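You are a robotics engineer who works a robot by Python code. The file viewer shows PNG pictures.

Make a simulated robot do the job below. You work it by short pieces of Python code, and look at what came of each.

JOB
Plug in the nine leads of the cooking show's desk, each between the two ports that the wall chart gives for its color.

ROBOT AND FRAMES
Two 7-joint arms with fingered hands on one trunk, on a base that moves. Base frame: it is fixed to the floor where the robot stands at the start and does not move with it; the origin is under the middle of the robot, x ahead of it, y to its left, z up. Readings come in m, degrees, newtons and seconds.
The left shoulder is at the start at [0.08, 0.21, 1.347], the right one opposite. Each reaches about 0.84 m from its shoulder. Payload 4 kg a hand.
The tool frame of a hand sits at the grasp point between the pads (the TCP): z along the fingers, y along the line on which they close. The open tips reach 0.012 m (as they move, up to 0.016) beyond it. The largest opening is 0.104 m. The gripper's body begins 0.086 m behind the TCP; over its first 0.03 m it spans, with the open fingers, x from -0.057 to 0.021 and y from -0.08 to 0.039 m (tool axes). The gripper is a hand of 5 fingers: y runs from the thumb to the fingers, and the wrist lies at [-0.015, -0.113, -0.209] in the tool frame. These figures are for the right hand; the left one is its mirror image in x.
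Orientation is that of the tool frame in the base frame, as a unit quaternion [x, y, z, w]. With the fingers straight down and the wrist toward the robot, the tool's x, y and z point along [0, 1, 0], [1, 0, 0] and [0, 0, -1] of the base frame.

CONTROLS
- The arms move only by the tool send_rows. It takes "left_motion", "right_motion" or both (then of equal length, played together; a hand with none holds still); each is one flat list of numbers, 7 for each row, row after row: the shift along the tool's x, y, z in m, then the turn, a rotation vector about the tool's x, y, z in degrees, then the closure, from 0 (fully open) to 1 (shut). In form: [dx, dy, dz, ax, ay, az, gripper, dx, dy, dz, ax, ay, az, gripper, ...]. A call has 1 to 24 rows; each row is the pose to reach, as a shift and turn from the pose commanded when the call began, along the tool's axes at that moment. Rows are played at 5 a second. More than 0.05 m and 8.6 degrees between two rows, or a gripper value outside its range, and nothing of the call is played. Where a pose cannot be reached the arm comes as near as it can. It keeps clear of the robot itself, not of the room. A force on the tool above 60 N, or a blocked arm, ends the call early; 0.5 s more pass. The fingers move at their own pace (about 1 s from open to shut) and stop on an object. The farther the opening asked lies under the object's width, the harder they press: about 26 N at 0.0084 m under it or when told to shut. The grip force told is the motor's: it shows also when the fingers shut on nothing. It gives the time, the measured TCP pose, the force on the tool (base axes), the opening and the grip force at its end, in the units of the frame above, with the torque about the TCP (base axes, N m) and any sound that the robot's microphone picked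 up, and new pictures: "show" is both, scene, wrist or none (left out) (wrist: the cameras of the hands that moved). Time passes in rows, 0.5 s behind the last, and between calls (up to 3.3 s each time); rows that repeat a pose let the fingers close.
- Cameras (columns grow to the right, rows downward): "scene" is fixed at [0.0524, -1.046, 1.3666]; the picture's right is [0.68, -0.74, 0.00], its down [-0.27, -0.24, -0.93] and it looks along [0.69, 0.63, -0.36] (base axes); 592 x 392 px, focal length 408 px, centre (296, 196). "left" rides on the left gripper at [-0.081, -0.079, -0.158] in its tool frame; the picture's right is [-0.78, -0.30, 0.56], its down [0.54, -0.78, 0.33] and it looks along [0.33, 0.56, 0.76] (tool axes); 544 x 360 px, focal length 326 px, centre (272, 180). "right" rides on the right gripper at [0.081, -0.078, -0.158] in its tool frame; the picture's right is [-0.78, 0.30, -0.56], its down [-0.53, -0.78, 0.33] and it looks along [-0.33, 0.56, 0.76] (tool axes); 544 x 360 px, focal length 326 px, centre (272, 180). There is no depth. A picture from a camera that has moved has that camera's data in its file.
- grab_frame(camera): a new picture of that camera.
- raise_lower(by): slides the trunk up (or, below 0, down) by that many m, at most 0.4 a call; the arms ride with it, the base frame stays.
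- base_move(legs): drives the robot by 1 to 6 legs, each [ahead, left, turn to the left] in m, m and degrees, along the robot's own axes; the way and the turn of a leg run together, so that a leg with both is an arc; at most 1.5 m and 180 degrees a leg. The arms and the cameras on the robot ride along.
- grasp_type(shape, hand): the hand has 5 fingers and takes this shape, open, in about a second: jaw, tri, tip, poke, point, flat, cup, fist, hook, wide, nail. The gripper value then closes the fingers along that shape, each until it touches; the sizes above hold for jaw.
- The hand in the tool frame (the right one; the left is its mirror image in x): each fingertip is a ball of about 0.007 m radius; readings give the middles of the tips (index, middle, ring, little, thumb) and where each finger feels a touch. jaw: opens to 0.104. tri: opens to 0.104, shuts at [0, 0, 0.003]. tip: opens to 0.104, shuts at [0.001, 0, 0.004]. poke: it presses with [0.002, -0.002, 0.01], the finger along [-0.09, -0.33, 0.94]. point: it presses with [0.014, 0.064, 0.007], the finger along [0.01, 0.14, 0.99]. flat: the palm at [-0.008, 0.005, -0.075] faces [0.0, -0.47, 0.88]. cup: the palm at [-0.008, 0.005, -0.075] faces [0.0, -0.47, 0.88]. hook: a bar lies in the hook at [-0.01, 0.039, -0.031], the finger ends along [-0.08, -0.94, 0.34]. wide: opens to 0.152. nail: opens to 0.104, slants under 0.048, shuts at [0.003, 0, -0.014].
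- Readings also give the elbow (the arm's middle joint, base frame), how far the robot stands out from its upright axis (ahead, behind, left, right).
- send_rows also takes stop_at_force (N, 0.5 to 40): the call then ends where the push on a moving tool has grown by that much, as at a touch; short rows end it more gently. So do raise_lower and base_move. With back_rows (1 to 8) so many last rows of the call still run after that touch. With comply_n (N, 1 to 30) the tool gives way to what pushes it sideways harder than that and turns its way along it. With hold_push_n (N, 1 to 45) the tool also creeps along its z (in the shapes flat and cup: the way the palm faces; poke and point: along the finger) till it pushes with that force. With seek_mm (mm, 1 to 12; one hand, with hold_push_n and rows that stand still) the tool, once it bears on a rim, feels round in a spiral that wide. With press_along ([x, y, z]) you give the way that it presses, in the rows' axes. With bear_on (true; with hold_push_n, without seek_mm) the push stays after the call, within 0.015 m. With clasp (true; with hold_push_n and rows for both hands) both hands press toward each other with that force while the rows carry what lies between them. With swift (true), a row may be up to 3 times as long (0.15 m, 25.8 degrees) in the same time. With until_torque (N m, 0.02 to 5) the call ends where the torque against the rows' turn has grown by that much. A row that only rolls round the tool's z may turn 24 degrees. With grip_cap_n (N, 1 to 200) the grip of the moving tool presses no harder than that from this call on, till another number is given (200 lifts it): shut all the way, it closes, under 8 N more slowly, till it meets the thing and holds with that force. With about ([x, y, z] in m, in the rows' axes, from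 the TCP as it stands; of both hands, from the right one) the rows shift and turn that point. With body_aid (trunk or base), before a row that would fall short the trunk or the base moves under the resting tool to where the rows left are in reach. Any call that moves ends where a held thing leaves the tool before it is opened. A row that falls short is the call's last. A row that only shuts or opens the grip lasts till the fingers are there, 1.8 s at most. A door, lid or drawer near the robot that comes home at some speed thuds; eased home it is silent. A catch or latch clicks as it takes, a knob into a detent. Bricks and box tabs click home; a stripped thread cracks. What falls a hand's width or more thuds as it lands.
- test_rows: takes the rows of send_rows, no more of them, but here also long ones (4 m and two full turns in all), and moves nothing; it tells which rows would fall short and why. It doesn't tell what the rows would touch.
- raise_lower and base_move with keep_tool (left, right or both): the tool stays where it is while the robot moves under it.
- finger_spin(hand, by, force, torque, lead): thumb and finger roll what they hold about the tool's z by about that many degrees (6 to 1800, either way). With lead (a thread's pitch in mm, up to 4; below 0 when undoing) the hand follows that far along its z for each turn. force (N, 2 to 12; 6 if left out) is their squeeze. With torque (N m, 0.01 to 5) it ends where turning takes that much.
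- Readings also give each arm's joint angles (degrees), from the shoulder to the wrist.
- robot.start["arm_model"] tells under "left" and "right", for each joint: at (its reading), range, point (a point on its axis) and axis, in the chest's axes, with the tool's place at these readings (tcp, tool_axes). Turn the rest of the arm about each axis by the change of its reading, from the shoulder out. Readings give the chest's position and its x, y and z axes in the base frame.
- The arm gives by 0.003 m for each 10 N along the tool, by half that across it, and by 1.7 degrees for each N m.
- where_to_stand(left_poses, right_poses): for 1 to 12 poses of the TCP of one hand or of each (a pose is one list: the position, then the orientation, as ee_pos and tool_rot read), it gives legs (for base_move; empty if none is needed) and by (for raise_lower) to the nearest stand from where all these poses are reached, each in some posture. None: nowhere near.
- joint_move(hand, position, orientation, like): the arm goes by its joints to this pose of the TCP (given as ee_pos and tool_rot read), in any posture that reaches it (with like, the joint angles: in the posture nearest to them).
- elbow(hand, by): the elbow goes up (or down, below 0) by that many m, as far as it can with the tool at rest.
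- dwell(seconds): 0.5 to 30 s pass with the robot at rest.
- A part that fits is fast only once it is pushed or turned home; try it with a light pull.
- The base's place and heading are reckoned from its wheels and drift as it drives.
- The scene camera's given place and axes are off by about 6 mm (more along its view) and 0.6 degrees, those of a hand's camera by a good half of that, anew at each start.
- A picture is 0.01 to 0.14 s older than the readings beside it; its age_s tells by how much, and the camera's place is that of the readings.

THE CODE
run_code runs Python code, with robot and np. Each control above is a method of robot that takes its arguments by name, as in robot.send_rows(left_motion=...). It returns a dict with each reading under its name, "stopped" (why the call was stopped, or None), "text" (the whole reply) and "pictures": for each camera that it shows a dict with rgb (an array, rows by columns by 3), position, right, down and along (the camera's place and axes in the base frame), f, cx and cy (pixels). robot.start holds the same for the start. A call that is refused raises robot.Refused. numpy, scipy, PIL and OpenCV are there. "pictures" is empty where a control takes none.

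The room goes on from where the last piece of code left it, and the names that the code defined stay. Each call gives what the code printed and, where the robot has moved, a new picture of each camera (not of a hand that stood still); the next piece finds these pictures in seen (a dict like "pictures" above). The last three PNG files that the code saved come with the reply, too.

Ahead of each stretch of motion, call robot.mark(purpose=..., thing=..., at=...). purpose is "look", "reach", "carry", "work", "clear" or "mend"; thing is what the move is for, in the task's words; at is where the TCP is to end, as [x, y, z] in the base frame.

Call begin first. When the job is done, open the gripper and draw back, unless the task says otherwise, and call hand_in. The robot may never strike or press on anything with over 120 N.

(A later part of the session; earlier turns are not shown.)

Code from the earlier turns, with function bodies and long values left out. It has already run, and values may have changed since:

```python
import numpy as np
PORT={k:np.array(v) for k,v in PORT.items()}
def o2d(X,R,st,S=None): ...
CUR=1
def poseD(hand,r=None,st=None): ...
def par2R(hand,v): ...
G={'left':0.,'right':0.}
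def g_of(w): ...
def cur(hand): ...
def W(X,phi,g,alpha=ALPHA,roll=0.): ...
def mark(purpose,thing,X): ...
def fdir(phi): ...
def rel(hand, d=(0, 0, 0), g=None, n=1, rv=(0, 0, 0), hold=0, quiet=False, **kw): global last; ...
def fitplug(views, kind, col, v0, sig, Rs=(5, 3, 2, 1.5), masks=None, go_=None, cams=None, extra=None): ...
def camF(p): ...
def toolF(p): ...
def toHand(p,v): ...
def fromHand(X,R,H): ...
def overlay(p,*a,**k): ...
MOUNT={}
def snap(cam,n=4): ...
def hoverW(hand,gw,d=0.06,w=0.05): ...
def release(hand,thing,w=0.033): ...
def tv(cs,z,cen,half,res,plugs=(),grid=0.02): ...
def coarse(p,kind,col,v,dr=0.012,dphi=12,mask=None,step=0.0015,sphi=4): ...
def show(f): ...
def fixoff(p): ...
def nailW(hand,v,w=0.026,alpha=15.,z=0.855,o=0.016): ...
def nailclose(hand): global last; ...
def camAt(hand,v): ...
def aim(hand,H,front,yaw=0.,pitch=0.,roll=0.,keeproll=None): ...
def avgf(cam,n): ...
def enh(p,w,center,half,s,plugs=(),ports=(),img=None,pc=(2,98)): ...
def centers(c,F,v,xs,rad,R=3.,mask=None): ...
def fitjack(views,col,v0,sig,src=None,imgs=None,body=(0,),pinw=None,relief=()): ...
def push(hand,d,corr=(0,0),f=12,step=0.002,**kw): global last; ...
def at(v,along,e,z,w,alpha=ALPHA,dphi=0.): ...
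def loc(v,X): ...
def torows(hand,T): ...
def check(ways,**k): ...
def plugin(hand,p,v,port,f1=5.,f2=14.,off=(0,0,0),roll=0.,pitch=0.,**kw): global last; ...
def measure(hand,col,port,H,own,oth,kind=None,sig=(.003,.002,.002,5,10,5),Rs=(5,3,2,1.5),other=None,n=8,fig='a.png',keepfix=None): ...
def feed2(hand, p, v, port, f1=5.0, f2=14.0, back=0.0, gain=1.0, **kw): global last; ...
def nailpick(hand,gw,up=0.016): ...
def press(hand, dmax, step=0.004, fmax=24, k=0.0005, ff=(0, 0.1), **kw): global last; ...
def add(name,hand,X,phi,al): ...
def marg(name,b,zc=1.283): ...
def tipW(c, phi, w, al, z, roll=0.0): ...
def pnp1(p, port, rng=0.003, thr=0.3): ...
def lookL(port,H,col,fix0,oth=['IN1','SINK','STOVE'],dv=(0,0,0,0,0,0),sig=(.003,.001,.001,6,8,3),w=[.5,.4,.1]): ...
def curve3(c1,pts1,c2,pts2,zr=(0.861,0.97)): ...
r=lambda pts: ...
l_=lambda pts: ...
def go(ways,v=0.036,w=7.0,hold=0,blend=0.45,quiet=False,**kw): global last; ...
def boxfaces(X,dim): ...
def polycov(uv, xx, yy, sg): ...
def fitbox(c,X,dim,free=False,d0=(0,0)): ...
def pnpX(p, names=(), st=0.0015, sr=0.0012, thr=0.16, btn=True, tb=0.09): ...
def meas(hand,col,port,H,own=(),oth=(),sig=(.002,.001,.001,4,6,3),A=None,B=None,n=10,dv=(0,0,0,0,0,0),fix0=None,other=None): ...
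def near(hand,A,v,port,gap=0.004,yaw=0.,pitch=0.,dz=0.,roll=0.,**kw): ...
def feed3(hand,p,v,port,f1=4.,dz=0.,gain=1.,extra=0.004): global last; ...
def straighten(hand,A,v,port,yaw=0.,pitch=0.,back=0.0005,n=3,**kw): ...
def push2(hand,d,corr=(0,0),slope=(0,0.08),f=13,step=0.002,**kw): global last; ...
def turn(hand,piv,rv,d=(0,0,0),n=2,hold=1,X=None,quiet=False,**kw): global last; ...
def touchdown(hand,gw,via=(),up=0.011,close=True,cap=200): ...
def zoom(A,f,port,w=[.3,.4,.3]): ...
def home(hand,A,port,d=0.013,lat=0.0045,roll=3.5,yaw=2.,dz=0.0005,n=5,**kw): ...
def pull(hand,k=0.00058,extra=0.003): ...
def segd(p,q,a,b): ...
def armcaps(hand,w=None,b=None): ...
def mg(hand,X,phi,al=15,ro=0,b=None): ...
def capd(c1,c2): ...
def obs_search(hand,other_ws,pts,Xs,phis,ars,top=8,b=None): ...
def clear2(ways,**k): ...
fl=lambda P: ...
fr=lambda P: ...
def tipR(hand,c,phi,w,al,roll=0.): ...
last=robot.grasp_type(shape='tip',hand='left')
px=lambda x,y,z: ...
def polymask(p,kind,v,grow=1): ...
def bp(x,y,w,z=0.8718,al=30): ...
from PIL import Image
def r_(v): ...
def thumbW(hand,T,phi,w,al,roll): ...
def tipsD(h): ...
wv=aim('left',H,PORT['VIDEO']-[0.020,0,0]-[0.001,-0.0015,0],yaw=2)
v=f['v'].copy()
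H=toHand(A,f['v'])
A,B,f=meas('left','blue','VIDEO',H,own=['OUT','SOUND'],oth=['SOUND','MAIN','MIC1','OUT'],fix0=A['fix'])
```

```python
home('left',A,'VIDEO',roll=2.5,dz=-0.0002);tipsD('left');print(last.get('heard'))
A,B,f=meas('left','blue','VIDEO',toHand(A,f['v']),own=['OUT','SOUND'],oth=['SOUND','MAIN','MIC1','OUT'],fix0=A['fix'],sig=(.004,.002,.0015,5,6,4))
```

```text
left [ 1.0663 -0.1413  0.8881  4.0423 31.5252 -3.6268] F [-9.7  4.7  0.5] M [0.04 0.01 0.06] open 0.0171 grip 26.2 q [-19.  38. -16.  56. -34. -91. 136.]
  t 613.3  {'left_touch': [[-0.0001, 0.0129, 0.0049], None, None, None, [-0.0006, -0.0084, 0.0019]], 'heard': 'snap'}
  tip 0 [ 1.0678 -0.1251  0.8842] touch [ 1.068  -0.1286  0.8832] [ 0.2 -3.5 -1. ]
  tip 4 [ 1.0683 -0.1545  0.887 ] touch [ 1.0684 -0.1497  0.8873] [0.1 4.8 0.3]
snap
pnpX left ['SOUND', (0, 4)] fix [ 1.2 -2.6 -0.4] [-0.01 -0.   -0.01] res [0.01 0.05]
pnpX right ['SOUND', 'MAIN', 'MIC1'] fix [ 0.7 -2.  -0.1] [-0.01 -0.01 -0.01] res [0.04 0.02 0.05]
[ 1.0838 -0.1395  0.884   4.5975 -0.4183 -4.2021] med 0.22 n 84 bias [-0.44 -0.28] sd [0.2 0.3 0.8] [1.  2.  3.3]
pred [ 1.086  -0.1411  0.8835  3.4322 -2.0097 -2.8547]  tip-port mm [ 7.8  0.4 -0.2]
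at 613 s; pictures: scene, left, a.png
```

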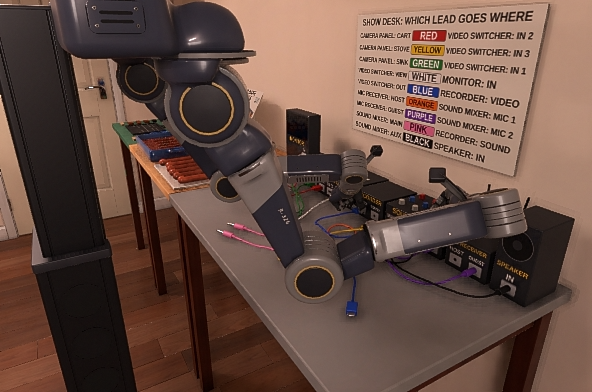

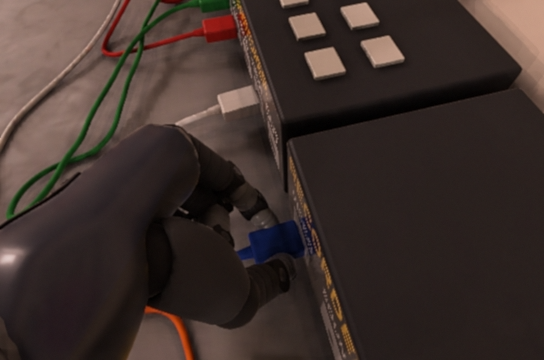

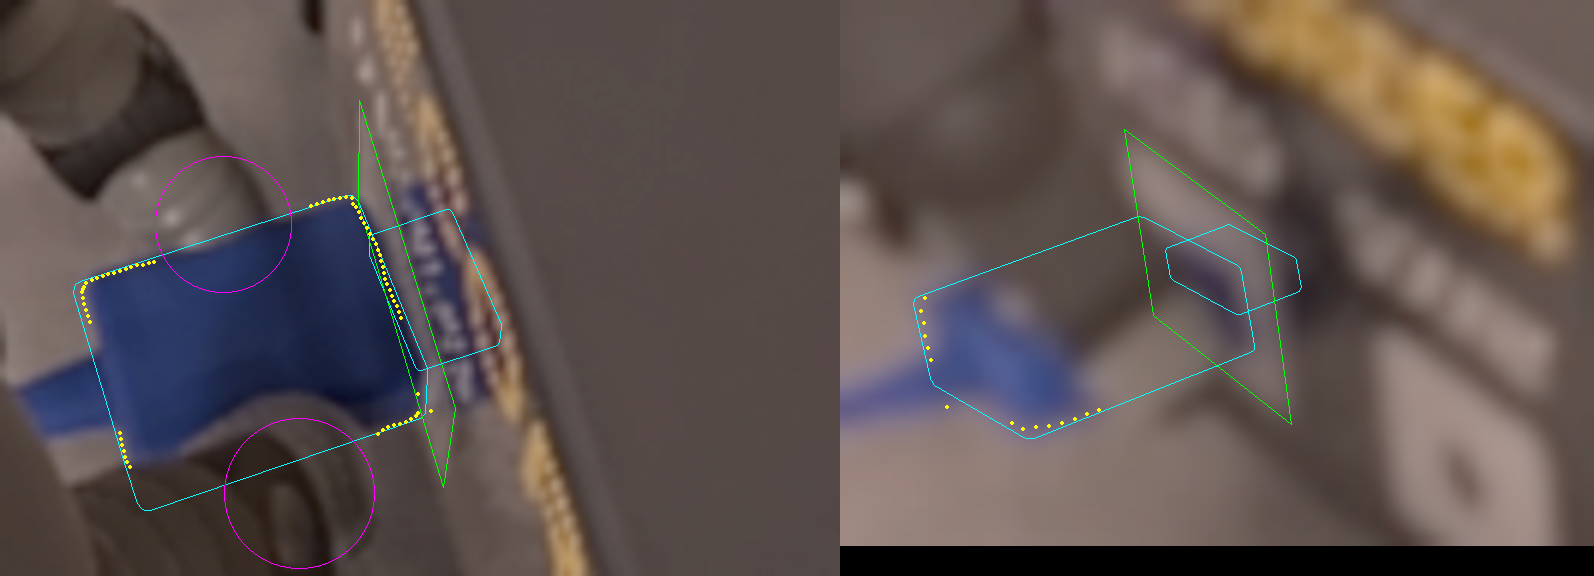

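```python
ok=pull('left');print(ok)
if ok:
    release('left','blue plug',0.034)
S=snap('scene',8);B=snap('right',8)
Image.fromarray(S['rgb']).crop((180,150,520,360)).resize((1360,840),Image.LANCZOS).save('a.png')
Image.fromarray(B['rgb']).resize((1088,720),Image.LANCZOS).save('b.png')
```

```text
pull from -9.8 to [ 2.9 -0.  -0.5] moved mm -1.9 None
True
at 616 s; pictures: scene, left, a.png, b.png
```

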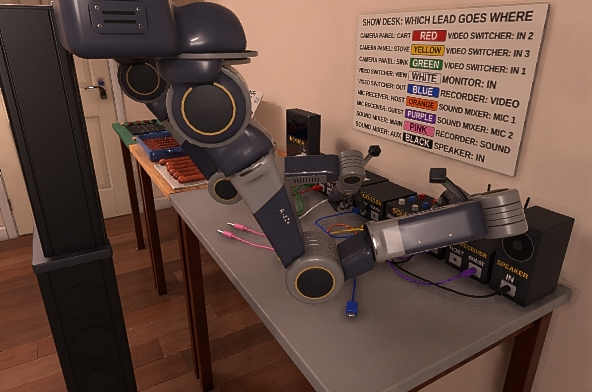

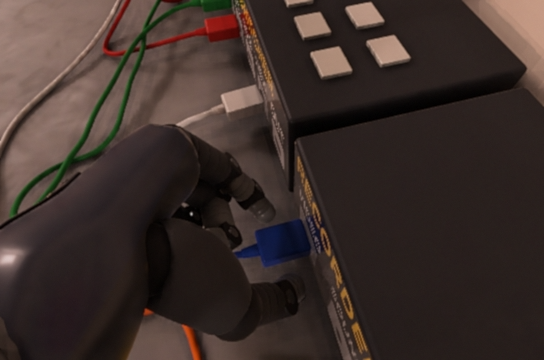

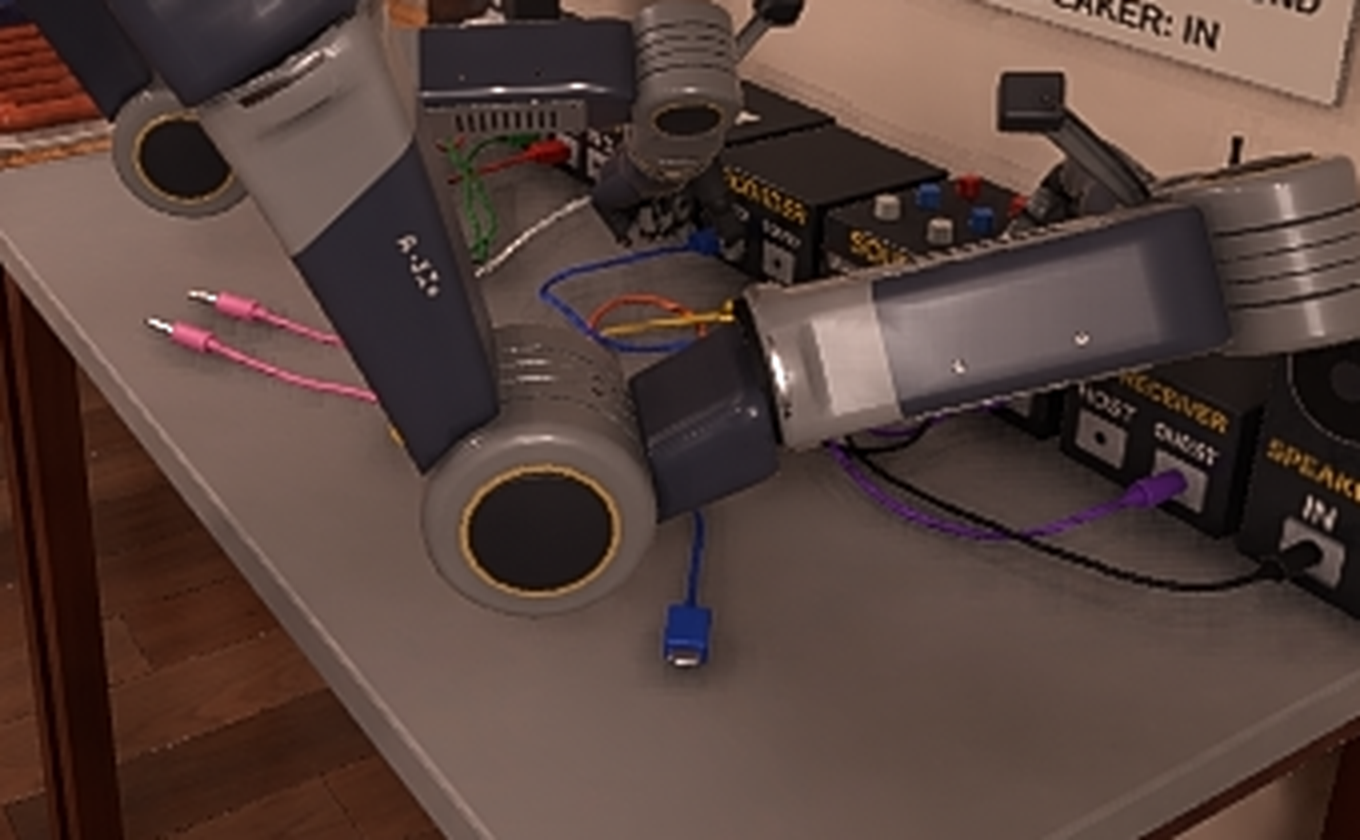

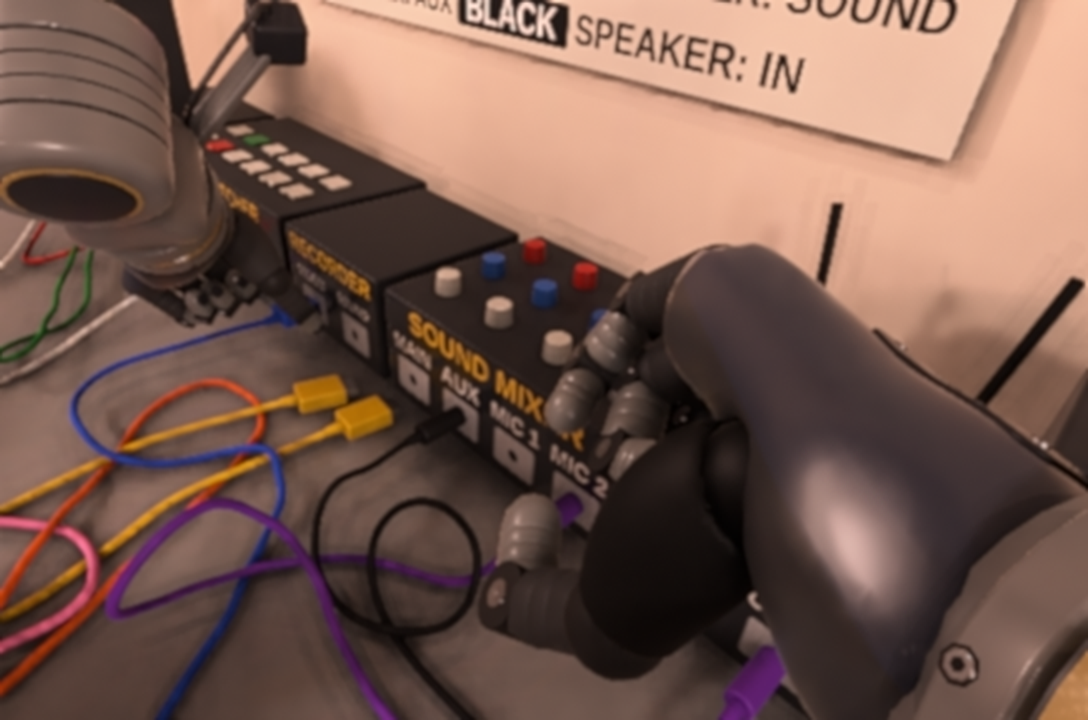

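```python
v0=coarse(S,'h','blue',np.array([0.779,-0.489,0.8668,-133,0,0]),dr=0.02,mask=np.zeros(S['rgb'].shape[:2],bool))
fB2=fitplug([S],'h','blue',v0,(.005,.005,.0003,8,1,2),masks=[np.zeros(S['rgb'].shape[:2],bool)]);show(fB2)
overlay(S,[('h',fB2['v'])],half=(24,24),s=14,tips=False).save('a.png')
vb=fB2['v'];gw=tipW(vb[:3]-0.019*fdir(vb[3]),vb[3],0.031,33,0.8728);hw=hoverW('left',gw,0.05,0.04)
print(gw,hw,mg('left',gw[:3],gw[3],33,0),last['right_elbow'],[np.round(a,3) for c in armcaps('right') for a in c])
print([np.round(a,3) for c in armcaps('left',gw) for a in c])
print(capd(armcaps('left',gw),armcaps('right')),capd(armcaps('left',hw),armcaps('right')))
for X in [(0.995,-0.50,1.03),(0.97,-0.55,1.06),(0.95,-0.6,1.10),(0.9,-0.65,1.10)]:
  for ph,al,ro in [(118,38,-20),(118,45,0),(100,45,0),(135,45,0),(135,38,-20)]:
    w=W(X,ph,0.78,al,ro);print(X,ph,al,ro,mg('right',X,ph,al,ro),round(min(capd(armcaps('left',k),armcaps('right',w)) for k in (gw,hw)),3))
```

```text
[   0.7802   -0.4873    0.8668 -129.5446    0.0435   -0.0613] med 0.1 n 31 bias [-0.22] sd [0.9 1.  0.3] [2.8 1.  1.9]
[   0.7935   -0.4713    0.8728 -129.5446   33.        0.        0.7019] [   0.7809   -0.4549    0.9184 -129.5446   33.        0.        0.6154] 60 [0.4983, -0.6719, 1.0158] [array([ 0.537, -0.462,  1.283]), array([ 0.667, -0.515,  1.016]), np.float64(0.065), array([ 0.667, -0.515,  1.016]), array([ 0.918, -0.658,  1.109]), np.float64(0.06), array([ 0.918, -0.658,  1.109]), array([ 0.997, -0.519,  1.041]), np.float64(0.055), array([ 0.997, -0.519,  1.041]), array([ 0.994, -0.472,  1.016]), np.float64(0.045)]
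[array([ 0.538, -0.042,  1.283]), array([ 0.586, -0.083,  0.99 ]), np.float64(0.065), array([ 0.586, -0.083,  0.99 ]), array([ 0.787, -0.302,  1.04 ]), np.float64(0.06), array([ 0.787, -0.302,  1.04 ]), array([ 0.818, -0.426,  0.923]), np.float64(0.055), array([ 0.818, -0.426,  0.923]), array([ 0.8  , -0.463,  0.89 ]), np.float64(0.045)]
0.07525650433692782 0.04970372425313922
(0.995, -0.5, 1.03) 118 38 -20 23 0.105
(0.995, -0.5, 1.03) 118 45 0 19 0.134
(0.995, -0.5, 1.03) 100 45 0 23 0.095
(0.995, -0.5, 1.03) 135 45 0 11 0.136
(0.995, -0.5, 1.03) 135 38 -20 16 0.133
(0.97, -0.55, 1.06) 118 38 -20 21 0.15
(0.97, -0.55, 1.06) 118 45 0 17 0.153
(0.97, -0.55, 1.06) 100 45 0 21 0.151
(0.97, -0.55, 1.06) 135 45 0 9 0.153
(0.97, -0.55, 1.06) 135 38 -20 13 0.152
(0.95, -0.6, 1.1) 118 38 -20 18 0.19
(0.95, -0.6, 1.1) 118 45 0 15 0.192
(0.95, -0.6, 1.1) 100 45 0 20 0.191
(0.95, -0.6, 1.1) 135 45 0 4 0.192
(0.95, -0.6, 1.1) 135 38 -20 9 0.191
(0.9, -0.65, 1.1) 118 38 -20 14 0.208
(0.9, -0.65, 1.1) 118 45 0 12 0.209
(0.9, -0.65, 1.1) 100 45 0 17 0.209
(0.9, -0.65, 1.1) 135 45 0 2 0.208
(0.9, -0.65, 1.1) 135 38 -20 5 0.209
at 616 s; pictures: a.png
```

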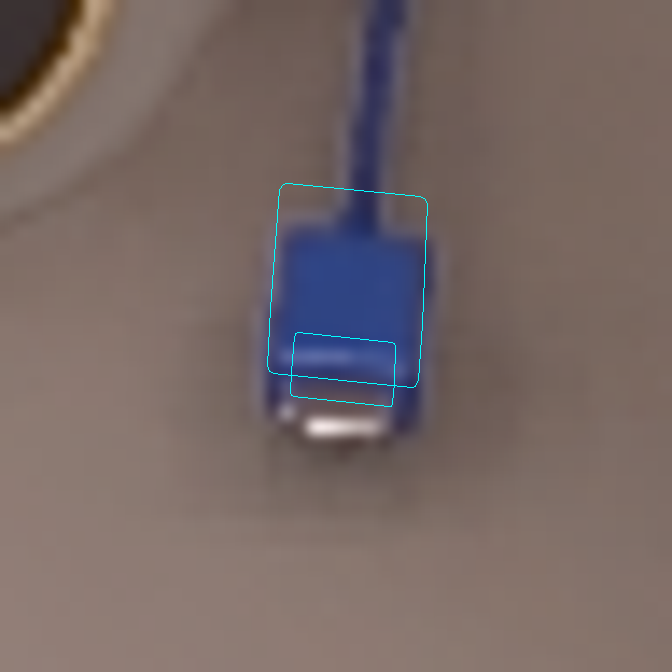

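```python
_ac=armcaps
def armcaps(hand,w=None,b=None):
    c=_ac(hand,w,b);X,R=poseD(hand) if w is None else (w[:3],par2R(hand,w))
    return c+[(X+R@MOUNT[hand][0],X+R@(MOUNT[hand][0]*[0.3,0.8,1.0]),0.028)]
vb=np.array([0.775,-0.493,0.8668,-131,0,0]);gw=tipW(vb[:3]-0.019*fdir(vb[3]),vb[3],0.031,33,0.8728);hw=hoverW('left',gw,0.045,0.038)
g0=g_of(0.036)
L=[W((1.04,-0.14,0.955),-3,g0,33,0),W((0.89,-0.19,0.985),-65,g0,33,0),W((0.78,-0.39,0.96),-122,g0,33,0),hw]
cr=cur('right');gr=G['right']
for X in [(0.95,-0.6,1.10),(0.93,-0.66,1.10),(0.9,-0.70,1.10)]:
    wr=W(X,105,gr,42,-5);ways={'left':L,'right':[wr,wr+[0,-0.001,0,0,0,0,0]]};print(X,np.round(armcaps('right',wr)[0][1],3));clear2(ways)
check(ways)
```

```text
(0.95, -0.6, 1.1) [ 0.621 -0.679  1.095]
arm-arm clearance cm [13, 15, 17, 20, 22, 23, 25, 26, 27, 27, 27, 27, 27, 25, 24, 22, 21, 19, 18, 17, 16, 16, 16]
(0.93, -0.66, 1.1) [ 0.607 -0.702  1.118]
arm-arm clearance cm [13, 15, 18, 20, 23, 25, 26, 27, 27, 28, 28, 28, 27, 26, 24, 23, 21, 20, 19, 17, 17, 17, 17]
(0.9, -0.7, 1.1) [ 0.586 -0.717  1.133]
arm-arm clearance cm [13, 15, 18, 21, 24, 26, 27, 27, 28, 28, 28, 28, 27, 26, 24, 23, 21, 20, 19, 18, 18, 18, 18]
23 rows: ['every row is in reach']
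at 616 s; pictures: scene
```

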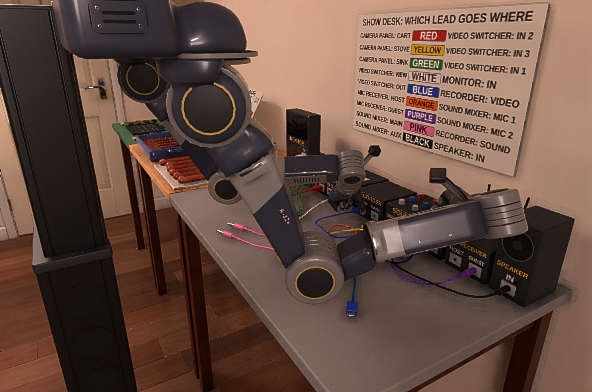

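```python
wr=W((0.95,-0.63,1.09),108,gr,40,-10);ways={'left':L,'right':[wr]};clear2(ways)
if check(ways):
    mark('reach','blue plug (second end)',gw)
    go(ways)
    print(o2d(np.array(last['right_elbow']),None,CUR)[0],capd(armcaps('left'),armcaps('right')),capd(armcaps('left',gw),armcaps('right')))
A=snap('left',8);S=snap('scene',6)
v0=coarse(A,'h','blue',vb,dr=0.014)
f=fitplug([A],'h','blue',v0,(.004,.004,.0003,6,1,3));show(f)
overlay(A,[('h',f['v'])],half=(70,50),s=7,pts=f['pts'][0],gamma=0.7).save('a.png')
```

```text
arm-arm clearance cm [13, 15, 17, 20, 23, 24, 25, 27, 27, 27, 28, 28, 27, 25, 24, 22, 21, 19, 18, 17, 16, 16, 16]
23 rows: ['every row is in reach']
left [   0.7774   -0.463     0.9138 -130.851    33.0391    0.1818] F [-0.4  0.2  0.4] M [-0.01  0.03 -0.03] open 0.0377 grip 0.0 q [-21.  17. -32.  90.  28. -60.  22.]
right [  0.9507  -0.6291   1.089  107.8881  39.8681 -10.0653] F [-0.4  0.1 -0.3] M [-0.02  0.03 -0.02] open 0.0222 grip 0.1 q [  50.   50.   -7.   66.   71. -109.  -24.]
  t 620.8  
[ 0.6709 -0.6285  1.0672] 0.1153688137885184 0.1220126704010468
[   0.7766   -0.4903    0.8667 -130.8245   -0.4931    0.9435] med 0.16 n 125 bias [-0.38] sd [0.1 0.2 0.3] [0.6 0.9 2.6]
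at 621 s; pictures: scene, right, left, a.png
```

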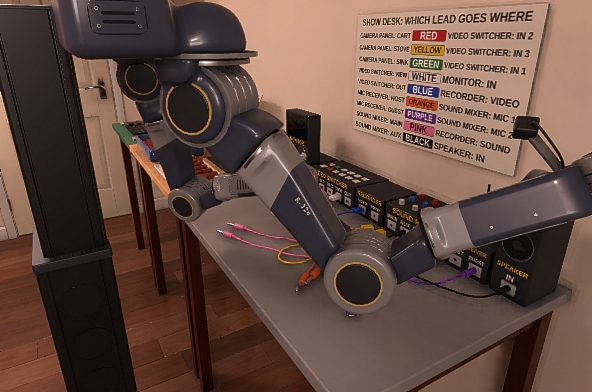

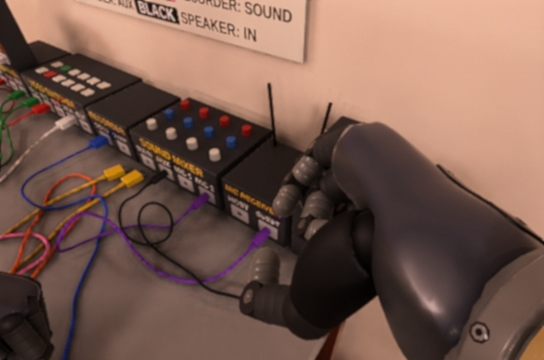

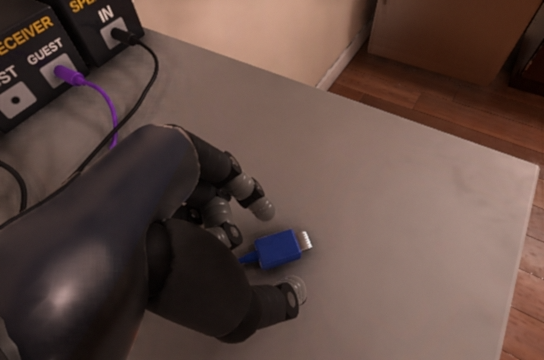

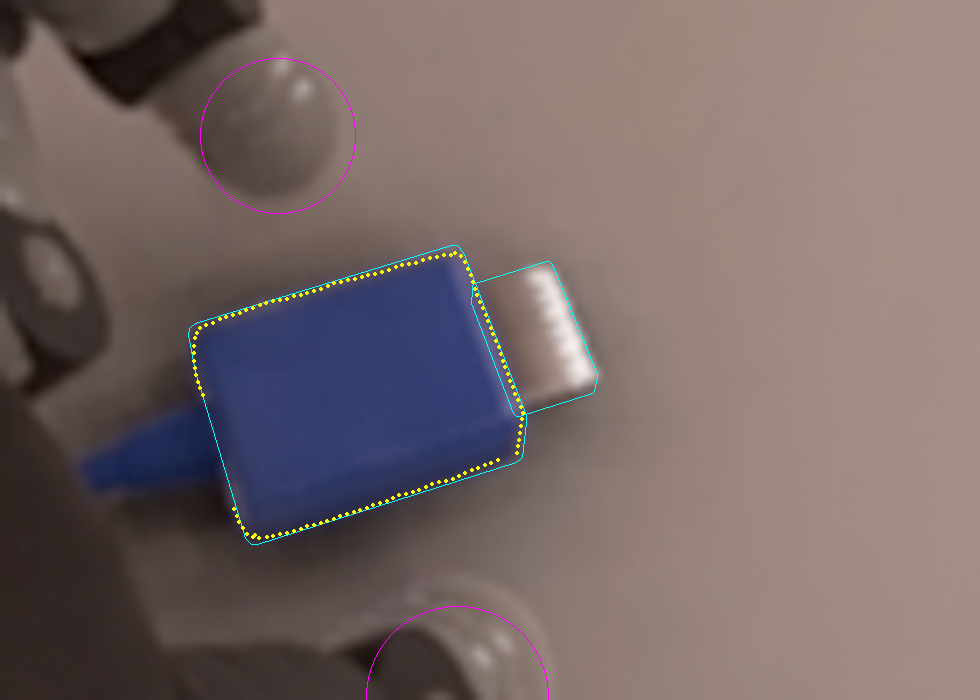

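```python
def flatpick(hand,v,thing,w=0.031,al=33,back=0.019,roll=0.):
    gw=tipW(v[:3]-back*fdir(v[3]),v[3],w,al,0.8728,roll);mark('reach',thing,gw)
    a=gw.copy();a[2]+=0.014;b=gw.copy();b[2]+=0.002
    go({hand:[a,b]},v=0.02,quiet=True)
    rel(hand,(0,0,-0.006),n=4,stop_at_force=1.2);tipsD(hand)
    rel(hand,g=1.0,grip_cap_n=22,hold=2);tipsD(hand)
flatpick('left',f['v'],'blue plug (second end)')
A=snap('left',8)
f=fitplug([A],'h','blue',f['v'],(.003,.003,.0005,6,3,5));show(f);H=toHand(A,f['v']);print(H[0])
overlay(A,[('h',f['v'])],half=(70,50),s=7,pts=f['pts'][0],gamma=0.7).save('a.png')
B=snap('right',8);pnpX(B,['VIDEO','SOUND','MAIN','MIC1','OUT','HOST'],thr=0.2,btn=False)
tv([camF(B)],0.865,(0.9,-0.25),0.22,0.0005).save('b.png')
```

```text
left [   0.7912   -0.4753    0.8729 -130.7453   33.0304    0.1504] F [ 0.3  0.4 -0.2] M [0. 0. 0.] open 0.0301 grip 0.1 q [-22.  18. -32.  80.  31. -52.  18.]
  t 623.4 stopped in row 4 (left hand): the force on the tool changed by as much as was asked; the commanded pose now lies on the row's line, as far along as the tool got 
  tip 0 [ 0.806  -0.4919  0.87  ] touch None None
  tip 4 [ 0.7731 -0.4611  0.8704] touch None None
left [   0.7912   -0.4752    0.8729 -130.7453   33.0304    0.1504] F [0.2 0.4 0.4] M [ 0.01 -0.02 -0.04] open 0.0132 grip 21.3 q [-22.  18. -32.  80.  31. -52.  18.]
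  t 625.1  {'left_mean force': [0.11, -0.03, 0.01], 'left_touch': [[-0.0009, 0.0089, 0.004], None, None, None, [0.0, -0.012, 0.0036]], 'right_mean force': [-0.09, -0.07, -0.23]}
  tip 0 [ 0.7995 -0.4855  0.8699] touch [ 0.796  -0.4833  0.8701] [-3.5  2.2  0.1]
  tip 4 [ 0.777  -0.4654  0.8704] touch [ 0.7808 -0.4689  0.8699] [ 3.8 -3.5 -0.6]
[   0.7768   -0.4901    0.8664 -131.7301   -1.2235    3.7727] med 0.11 n 89 bias [-0.41] sd [0.1 0.2 0.5] [0.6 1.5 3. ]
[-0.0142 -0.0017  0.0151]
pnpX right ['SOUND', 'MAIN', 'MIC1', 'OUT', 'HOST'] fix [ 1.2 -1.7  0.3] [-0.02 -0.02  0.05] res [0.11 0.1  0.38 0.19 0.36]
at 625 s; pictures: scene, left, a.png, b.png
```

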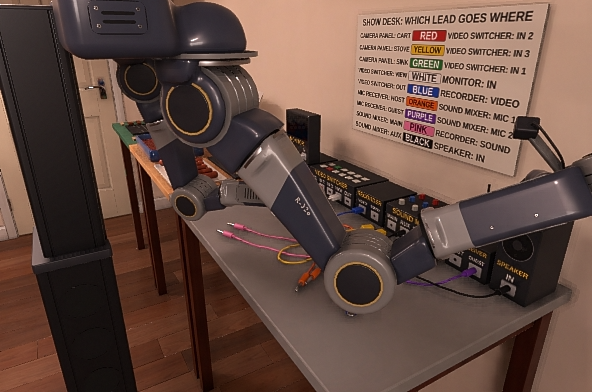

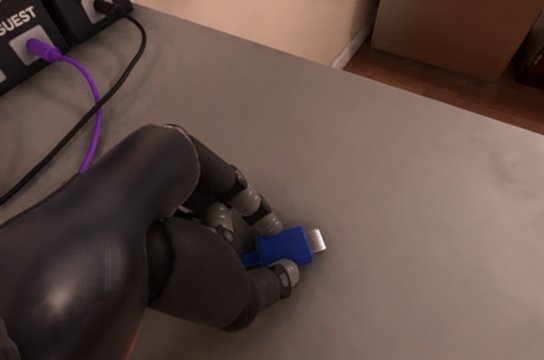

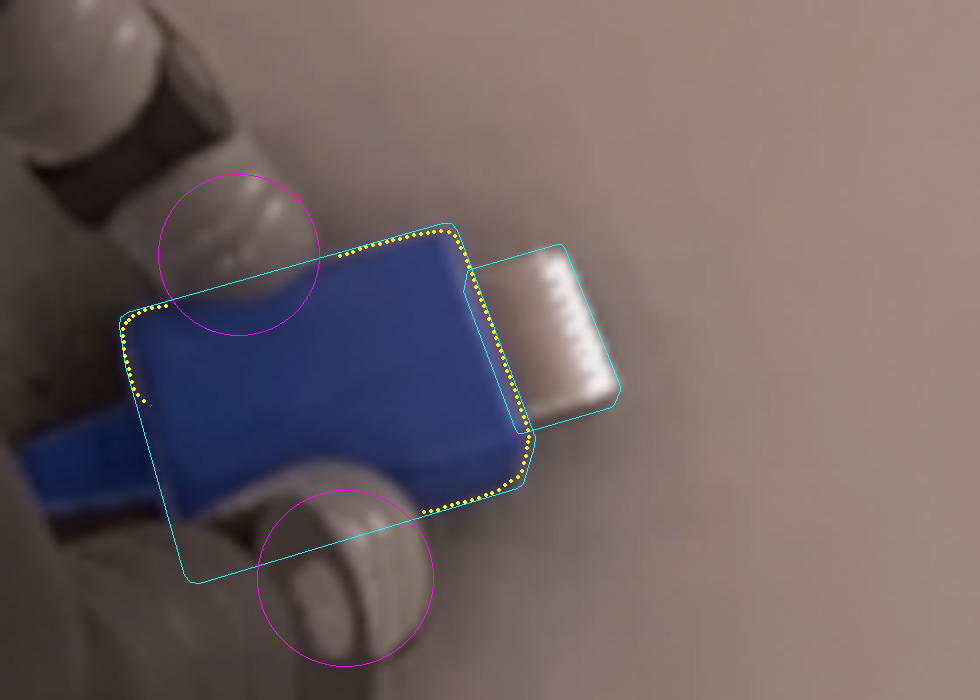

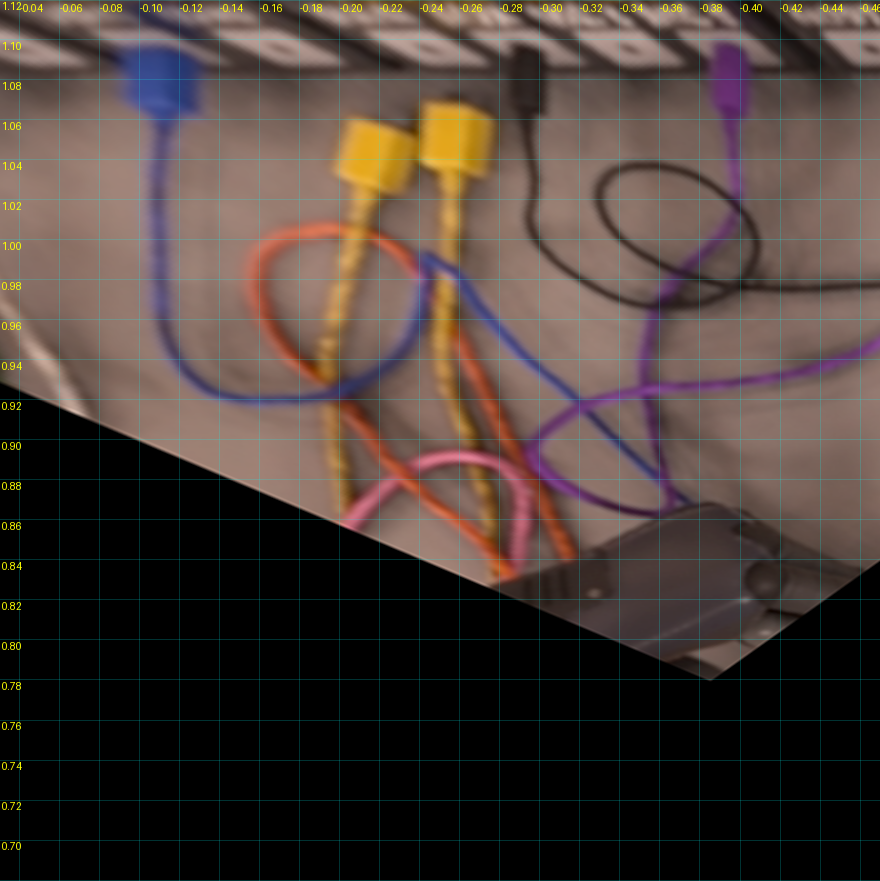

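```python
L=[W((0.765,-0.455,0.905),-133,1,33,0),W((0.715,-0.37,0.94),-140,1,33,0),W((0.695,-0.15,0.945),-145,1,33,0),W((0.70,0.05,0.93),-140,1,33,0),W((0.72,0.15,0.905),-125,1,33,0)]
for w in L+[W((0.715,0.08,0.895),-85,1,33,0),W((0.77,0.0,0.895),-45,1,33,0),W((0.87,-0.07,0.895),-15,1,33,0),W((0.98,-0.085,0.895),2,1,33,0)]: print(w[:4],mg('left',w[:3],w[3],w[4],w[5]),np.round(armcaps('left',w)[0][1],2))
check({'left':L})
wo=aim('left',H,PORT['OUT']-[0.02,0,0],yaw=2);print(wo)
obs_search('right',[wo],[PORT['OUT']+[-0.02,0,0],PORT['OUT'],PORT['SOUND']],[(n,l,z) for n in (0.96,1.0,1.03) for l in (-0.46,-0.40,-0.34,-0.28) for z in (0.99,1.02)],(100,118,135),[(38,-20),(45,0),(30,-20),(45,-30)])
```

```text
[   0.765   -0.455    0.905 -133.   ] 53 [ 0.57 -0.07  0.99]
[   0.715   -0.37     0.94  -140.   ] 37 [ 0.52 -0.03  0.98]
[   0.695   -0.15     0.945 -145.   ] 16 [0.45 0.05 1.01]
[   0.7     0.05    0.93 -140.  ] -114 [0.52 0.03 0.99]
[   0.72     0.15     0.905 -125.   ] -32 [0.51 0.09 1.01]
[  0.715   0.08    0.895 -85.   ] 32 [ 0.37 -0.    1.04]
[  0.77    0.      0.895 -45.   ] 19 [ 0.3  -0.04  1.09]
[  0.87   -0.07    0.895 -15.   ] 35 [ 0.46 -0.01  0.99]
[ 0.98  -0.085  0.895  2.   ] 28 [ 0.58 -0.1   0.99]
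21 rows: ['every row is in reach']
[ 1.0447 -0.0671  0.8886  3.0094 34.1468 -3.6539  1.    ]
(0.394, (1.03, -0.28, 0.99), 100, 30, -20, 56, 0.0, 0.06, [79.0, 199.0], [0.44, 0.63, -0.64])
(0.406, (1.03, -0.28, 0.99), 100, 38, -20, 59, 0.004, 0.062, [105.0, 217.0], [0.41, 0.67, -0.61])
(0.412, (1.03, -0.28, 0.99), 100, 45, -30, 64, 0.006, 0.064, [117.0, 249.0], [0.44, 0.73, -0.53])
(0.425, (1.03, -0.28, 1.02), 100, 38, -20, 55, 0.003, 0.055, [111.0, 236.0], [0.39, 0.64, -0.66])
(0.429, (1.03, -0.28, 1.02), 100, 45, -30, 60, 0.005, 0.056, [122.0, 271.0], [0.43, 0.7, -0.58])
(0.433, (1.03, -0.28, 1.02), 118, 30, -20, 44, 0.006, 0.056, [141.0, 197.0], [0.36, 0.67, -0.65])
(0.435, (1.03, -0.34, 0.99), 100, 30, -20, 53, 0.007, 0.106, [37.0, 177.0], [0.4, 0.71, -0.58])
(0.448, (1.0, -0.34, 0.99), 100, 30, -20, 49, 0.003, 0.093, [63.0, 164.0], [0.45, 0.69, -0.56])
at 625 s; pictures: scene
```

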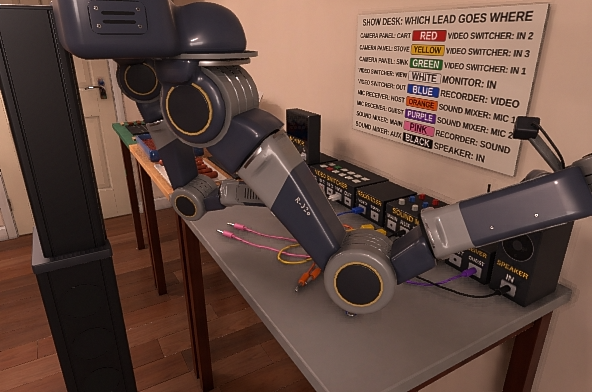

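```python
L=[W((0.765,-0.455,0.905),-131,1,33,0),W((0.715,-0.37,0.94),-131,1,33,0),W((0.70,-0.15,0.945),-125,1,33,0),W((0.705,0.05,0.93),-112,1,33,0),W((0.725,0.145,0.905),-102,1,33,0)]
for w in L: print(w[:4],mg('left',w[:3],w[3],w[4],w[5]),np.round(armcaps('left',w)[0][1],2))
cr=cur('right');wobs=W((1.02,-0.33,1.01),104,gr,38,-20)
ways={'left':L,'right':[cr+[0.005,0.005,0,0,0,0,0],W((0.99,-0.52,1.05),106,gr,39,-15),wobs]}
clear2(ways,v=0.03)
if check(ways,v=0.03):
    mark('carry','blue plug (second end) to VIDEO SWITCHER: OUT',wo)
    go(ways,v=0.03,stop_at_force=None) if False else go(ways,v=0.03)
    tipsD('left')
```

```text
[   0.765   -0.455    0.905 -131.   ] 54 [ 0.57 -0.07  0.99]
[   0.715   -0.37     0.94  -131.   ] 33 [ 0.51 -0.02  0.98]
[   0.7     -0.15     0.945 -125.   ] 19 [0.39 0.04 1.03]
[   0.705    0.05     0.93  -112.   ] -99 [ 0.54 -0.04  0.98]
[   0.725    0.145    0.905 -102.   ] -35 [0.55 0.02 0.99]
arm-arm clearance cm [17, 16, 15, 15, 15, 16, 18, 19, 21, 23, 25, 26, 28, 29, 29, 29, 29, 29, 29, 29, 29, 29, 29, 29, 29]
25 rows: ['every row is in reach']
left [   0.7244    0.1407    0.9073 -101.4384   32.6433   -0.2429] F [-0.1 -0.  -0.7] M [ 0.   -0.01 -0.03] open 0.013 grip 21.7 q [-53. -36.  99.  89.  84. -94. -41.]
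right [  1.02    -0.3322   1.0096 103.9563  37.8304 -19.9971] F [ 0.3  0.5 -0.3] M [-0.03  0.01 -0.05] open 0.0222 grip 0.0 q [ 22.  22. -20.  89.  57. -63. -12.]
  t 632.0  {'left_touch': [[-0.0008, 0.0087, 0.0035], None, None, None, [-0.0006, -0.0119, 0.0027]]}
  tip 0 [0.7358 0.1354 0.9046] touch [0.7324 0.1365 0.9047] [-3.4  1.   0.2]
  tip 4 [0.7071 0.1417 0.9058] touch [0.7124 0.1411 0.9054] [ 5.3 -0.6 -0.4]
at 632 s; pictures: scene, right, left
```

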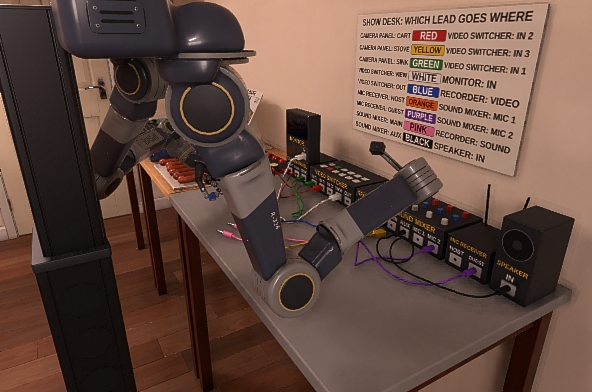

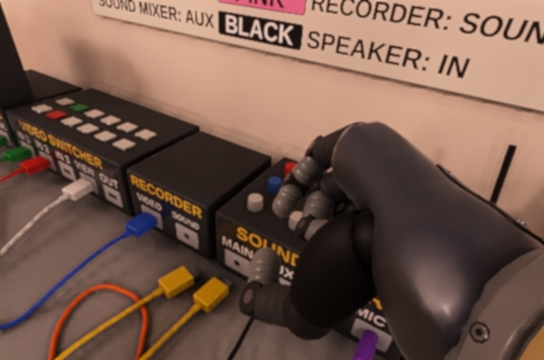

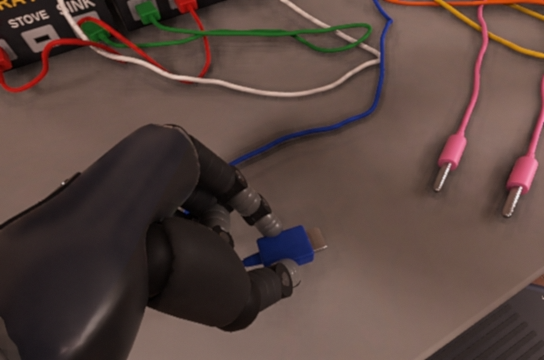

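```python
A=snap('left',6);S=snap('scene',6);B=snap('right',6)
tv([camF(A),camF(S)],0.864,(0.87,0.02),0.24,0.0006).save('a.png')
Image.fromarray(S['rgb']).crop((150,130,420,300)).resize((1350,850),Image.LANCZOS).save('b.png')
print(o2d(np.array(last['left_elbow']),None,CUR)[0],robot.start['arm_model']['left'][2]['range'] if isinstance(robot.start['arm_model']['left'],list) else robot.start['arm_model']['left'])
```

```text
[0.4158 0.0854 1.0336] {'at': [-27.06, 30.01, 0.16, 106.82, -16.29, -102.38, 18.43], 'range': [[-107.0, 107.0], [-66.0, 124.0], [-147.0, 147.0], [2.0, 147.0], [-164.0, 164.0], [-115.0, 115.0], [-172.0, 172.0]], 'point': [[0.0774, 0.2108, 0.0701], [0.0775, 0.2108, 0.0001], [0.1177, 0.1902, -0.0777], [0.1962, 0.1502, -0.2694], [0.2416, 0.1272, -0.1856], [0.3659, 0.0643, -0.0365], [0.4082, 0.0642, -0.0923]], 'axis': [[-0.0018, 0.0006, 1.0], [-0.4549, -0.8906, -0.0003], [-0.447, 0.228, 0.865], [-0.4528, -0.8916, 0.001], [-0.6091, 0.3085, -0.7307], [-0.252, -0.9488, -0.1905], [-0.6039, 0.0004, 0.797]], 'slides': [False, False, False, False, False, False, False], 'tcp': [0.4799, 0.0492, -0.2455], 'tool_axes': [[0.0001, 1.0, -0.0005], [1.0, -0.0001, 0.0027], [0.0027, -0.0005, -1.0]]}
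at 632 s; pictures: a.png, b.png
```

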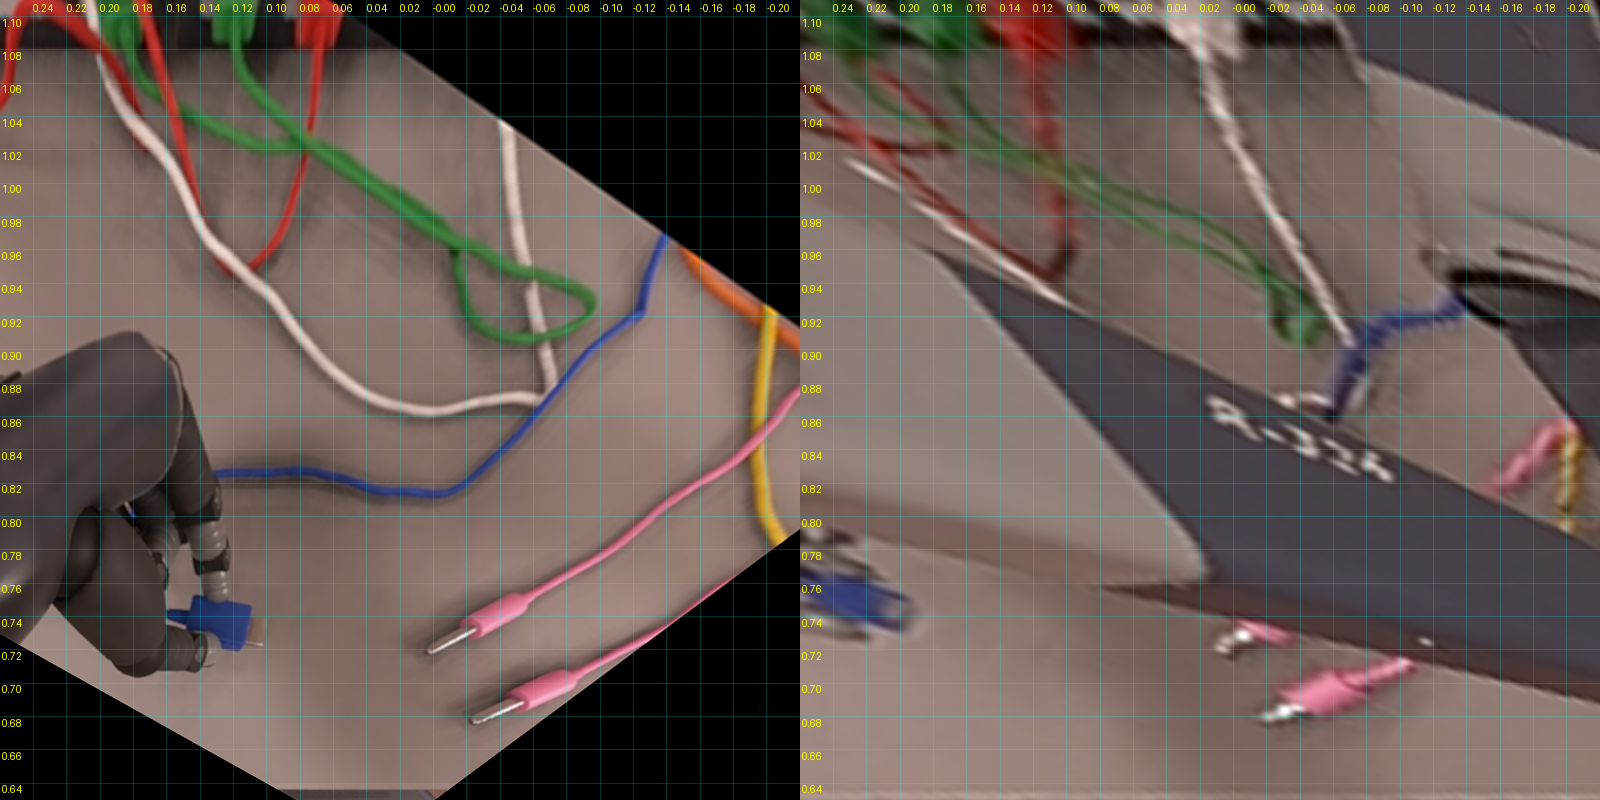

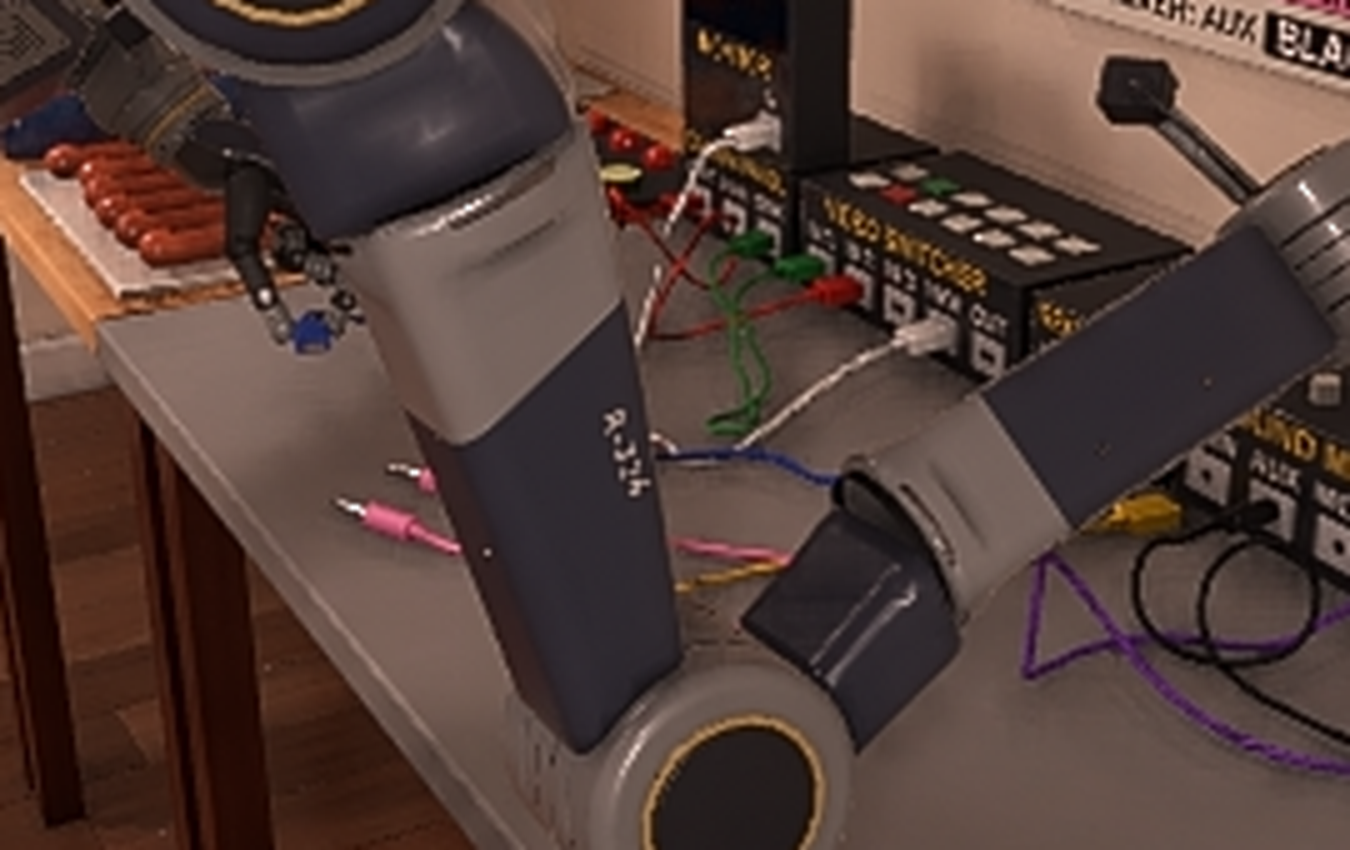

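```python
f=fitplug([A],'h','blue',fromHand(*toolF(A),H),(.001,.001,.001,3,5,2));show(f);H=toHand(A,f['v']);print(H[0])
wo=aim('left',H,PORT['OUT']-[0.021,0,0]-[0.001,-0.0015,0],yaw=2);print(wo)
L=[W((0.735,0.065,0.90),-72,1,33,0),W((0.79,-0.035,0.90),-45,1,33,0),W((0.87,-0.09,0.902),-18,1,33,0),W((0.97,-0.09,0.90),3,1,33,-1),wo]
ways={'left':L};clear2(ways,v=0.028)
if check(ways,v=0.028):
    go(ways,v=0.028,hold=1,grip_cap_n=200);tipsD('left')
    A,B,f=meas('left','blue','OUT',H,own=['OUT','IN3','SOUND'],oth=['OUT','SOUND','IN3'])
```

```text
[   0.7191    0.1222    0.9021 -100.3882    1.2629    3.7687] med 0.11 n 71 bias [-0.71] sd [0.3 0.3 0.9] [1.1 2.7 1.9]
[-0.0151 -0.0015  0.0153]
[ 1.0421 -0.065   0.8891  0.8874 31.4973 -4.0975  1.    ]
arm-arm clearance cm [29, 29, 29, 29, 29, 29, 29, 29, 29, 29, 27, 24, 22, 19, 16, 14, 13, 11, 10, 10, 10]
21 rows: ["left hand would fall short: row 11 (row 11: the arm would meet the robot's body; short by 0.023 m and 6.0 degrees; another posture of the arm reaches the last pose; with body_aid the robot looks for a place from which the rows are in reach)"]
at 632 s; pictures: scene
```

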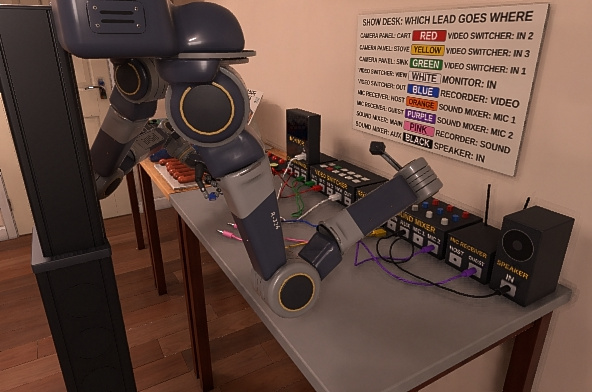

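```python
V={'late':[W((0.745,0.06,0.90),-85,1,33,0),W((0.81,-0.035,0.90),-62,1,33,0),W((0.89,-0.085,0.902),-32,1,33,0),W((0.975,-0.09,0.90),-5,1,33,-1),wo],
'later':[W((0.755,0.06,0.90),-92,1,33,0),W((0.83,-0.03,0.90),-72,1,33,0),W((0.91,-0.08,0.902),-40,1,33,0),W((0.985,-0.085,0.90),-8,1,33,-1),wo],
'out':[W((0.76,0.08,0.90),-75,1,33,0),W((0.83,0.0,0.902),-48,1,33,0),W((0.91,-0.06,0.905),-22,1,33,0),W((0.98,-0.075,0.90),0,1,33,-1),wo]}
for k,L in V.items(): print(k);check({'left':L},v=0.028)
```

```text
late
20 rows: ['every row is in reach']
later
21 rows: ['every row is in reach']
out
19 rows: ['every row is in reach']
at 632 s; pictures: scene
```

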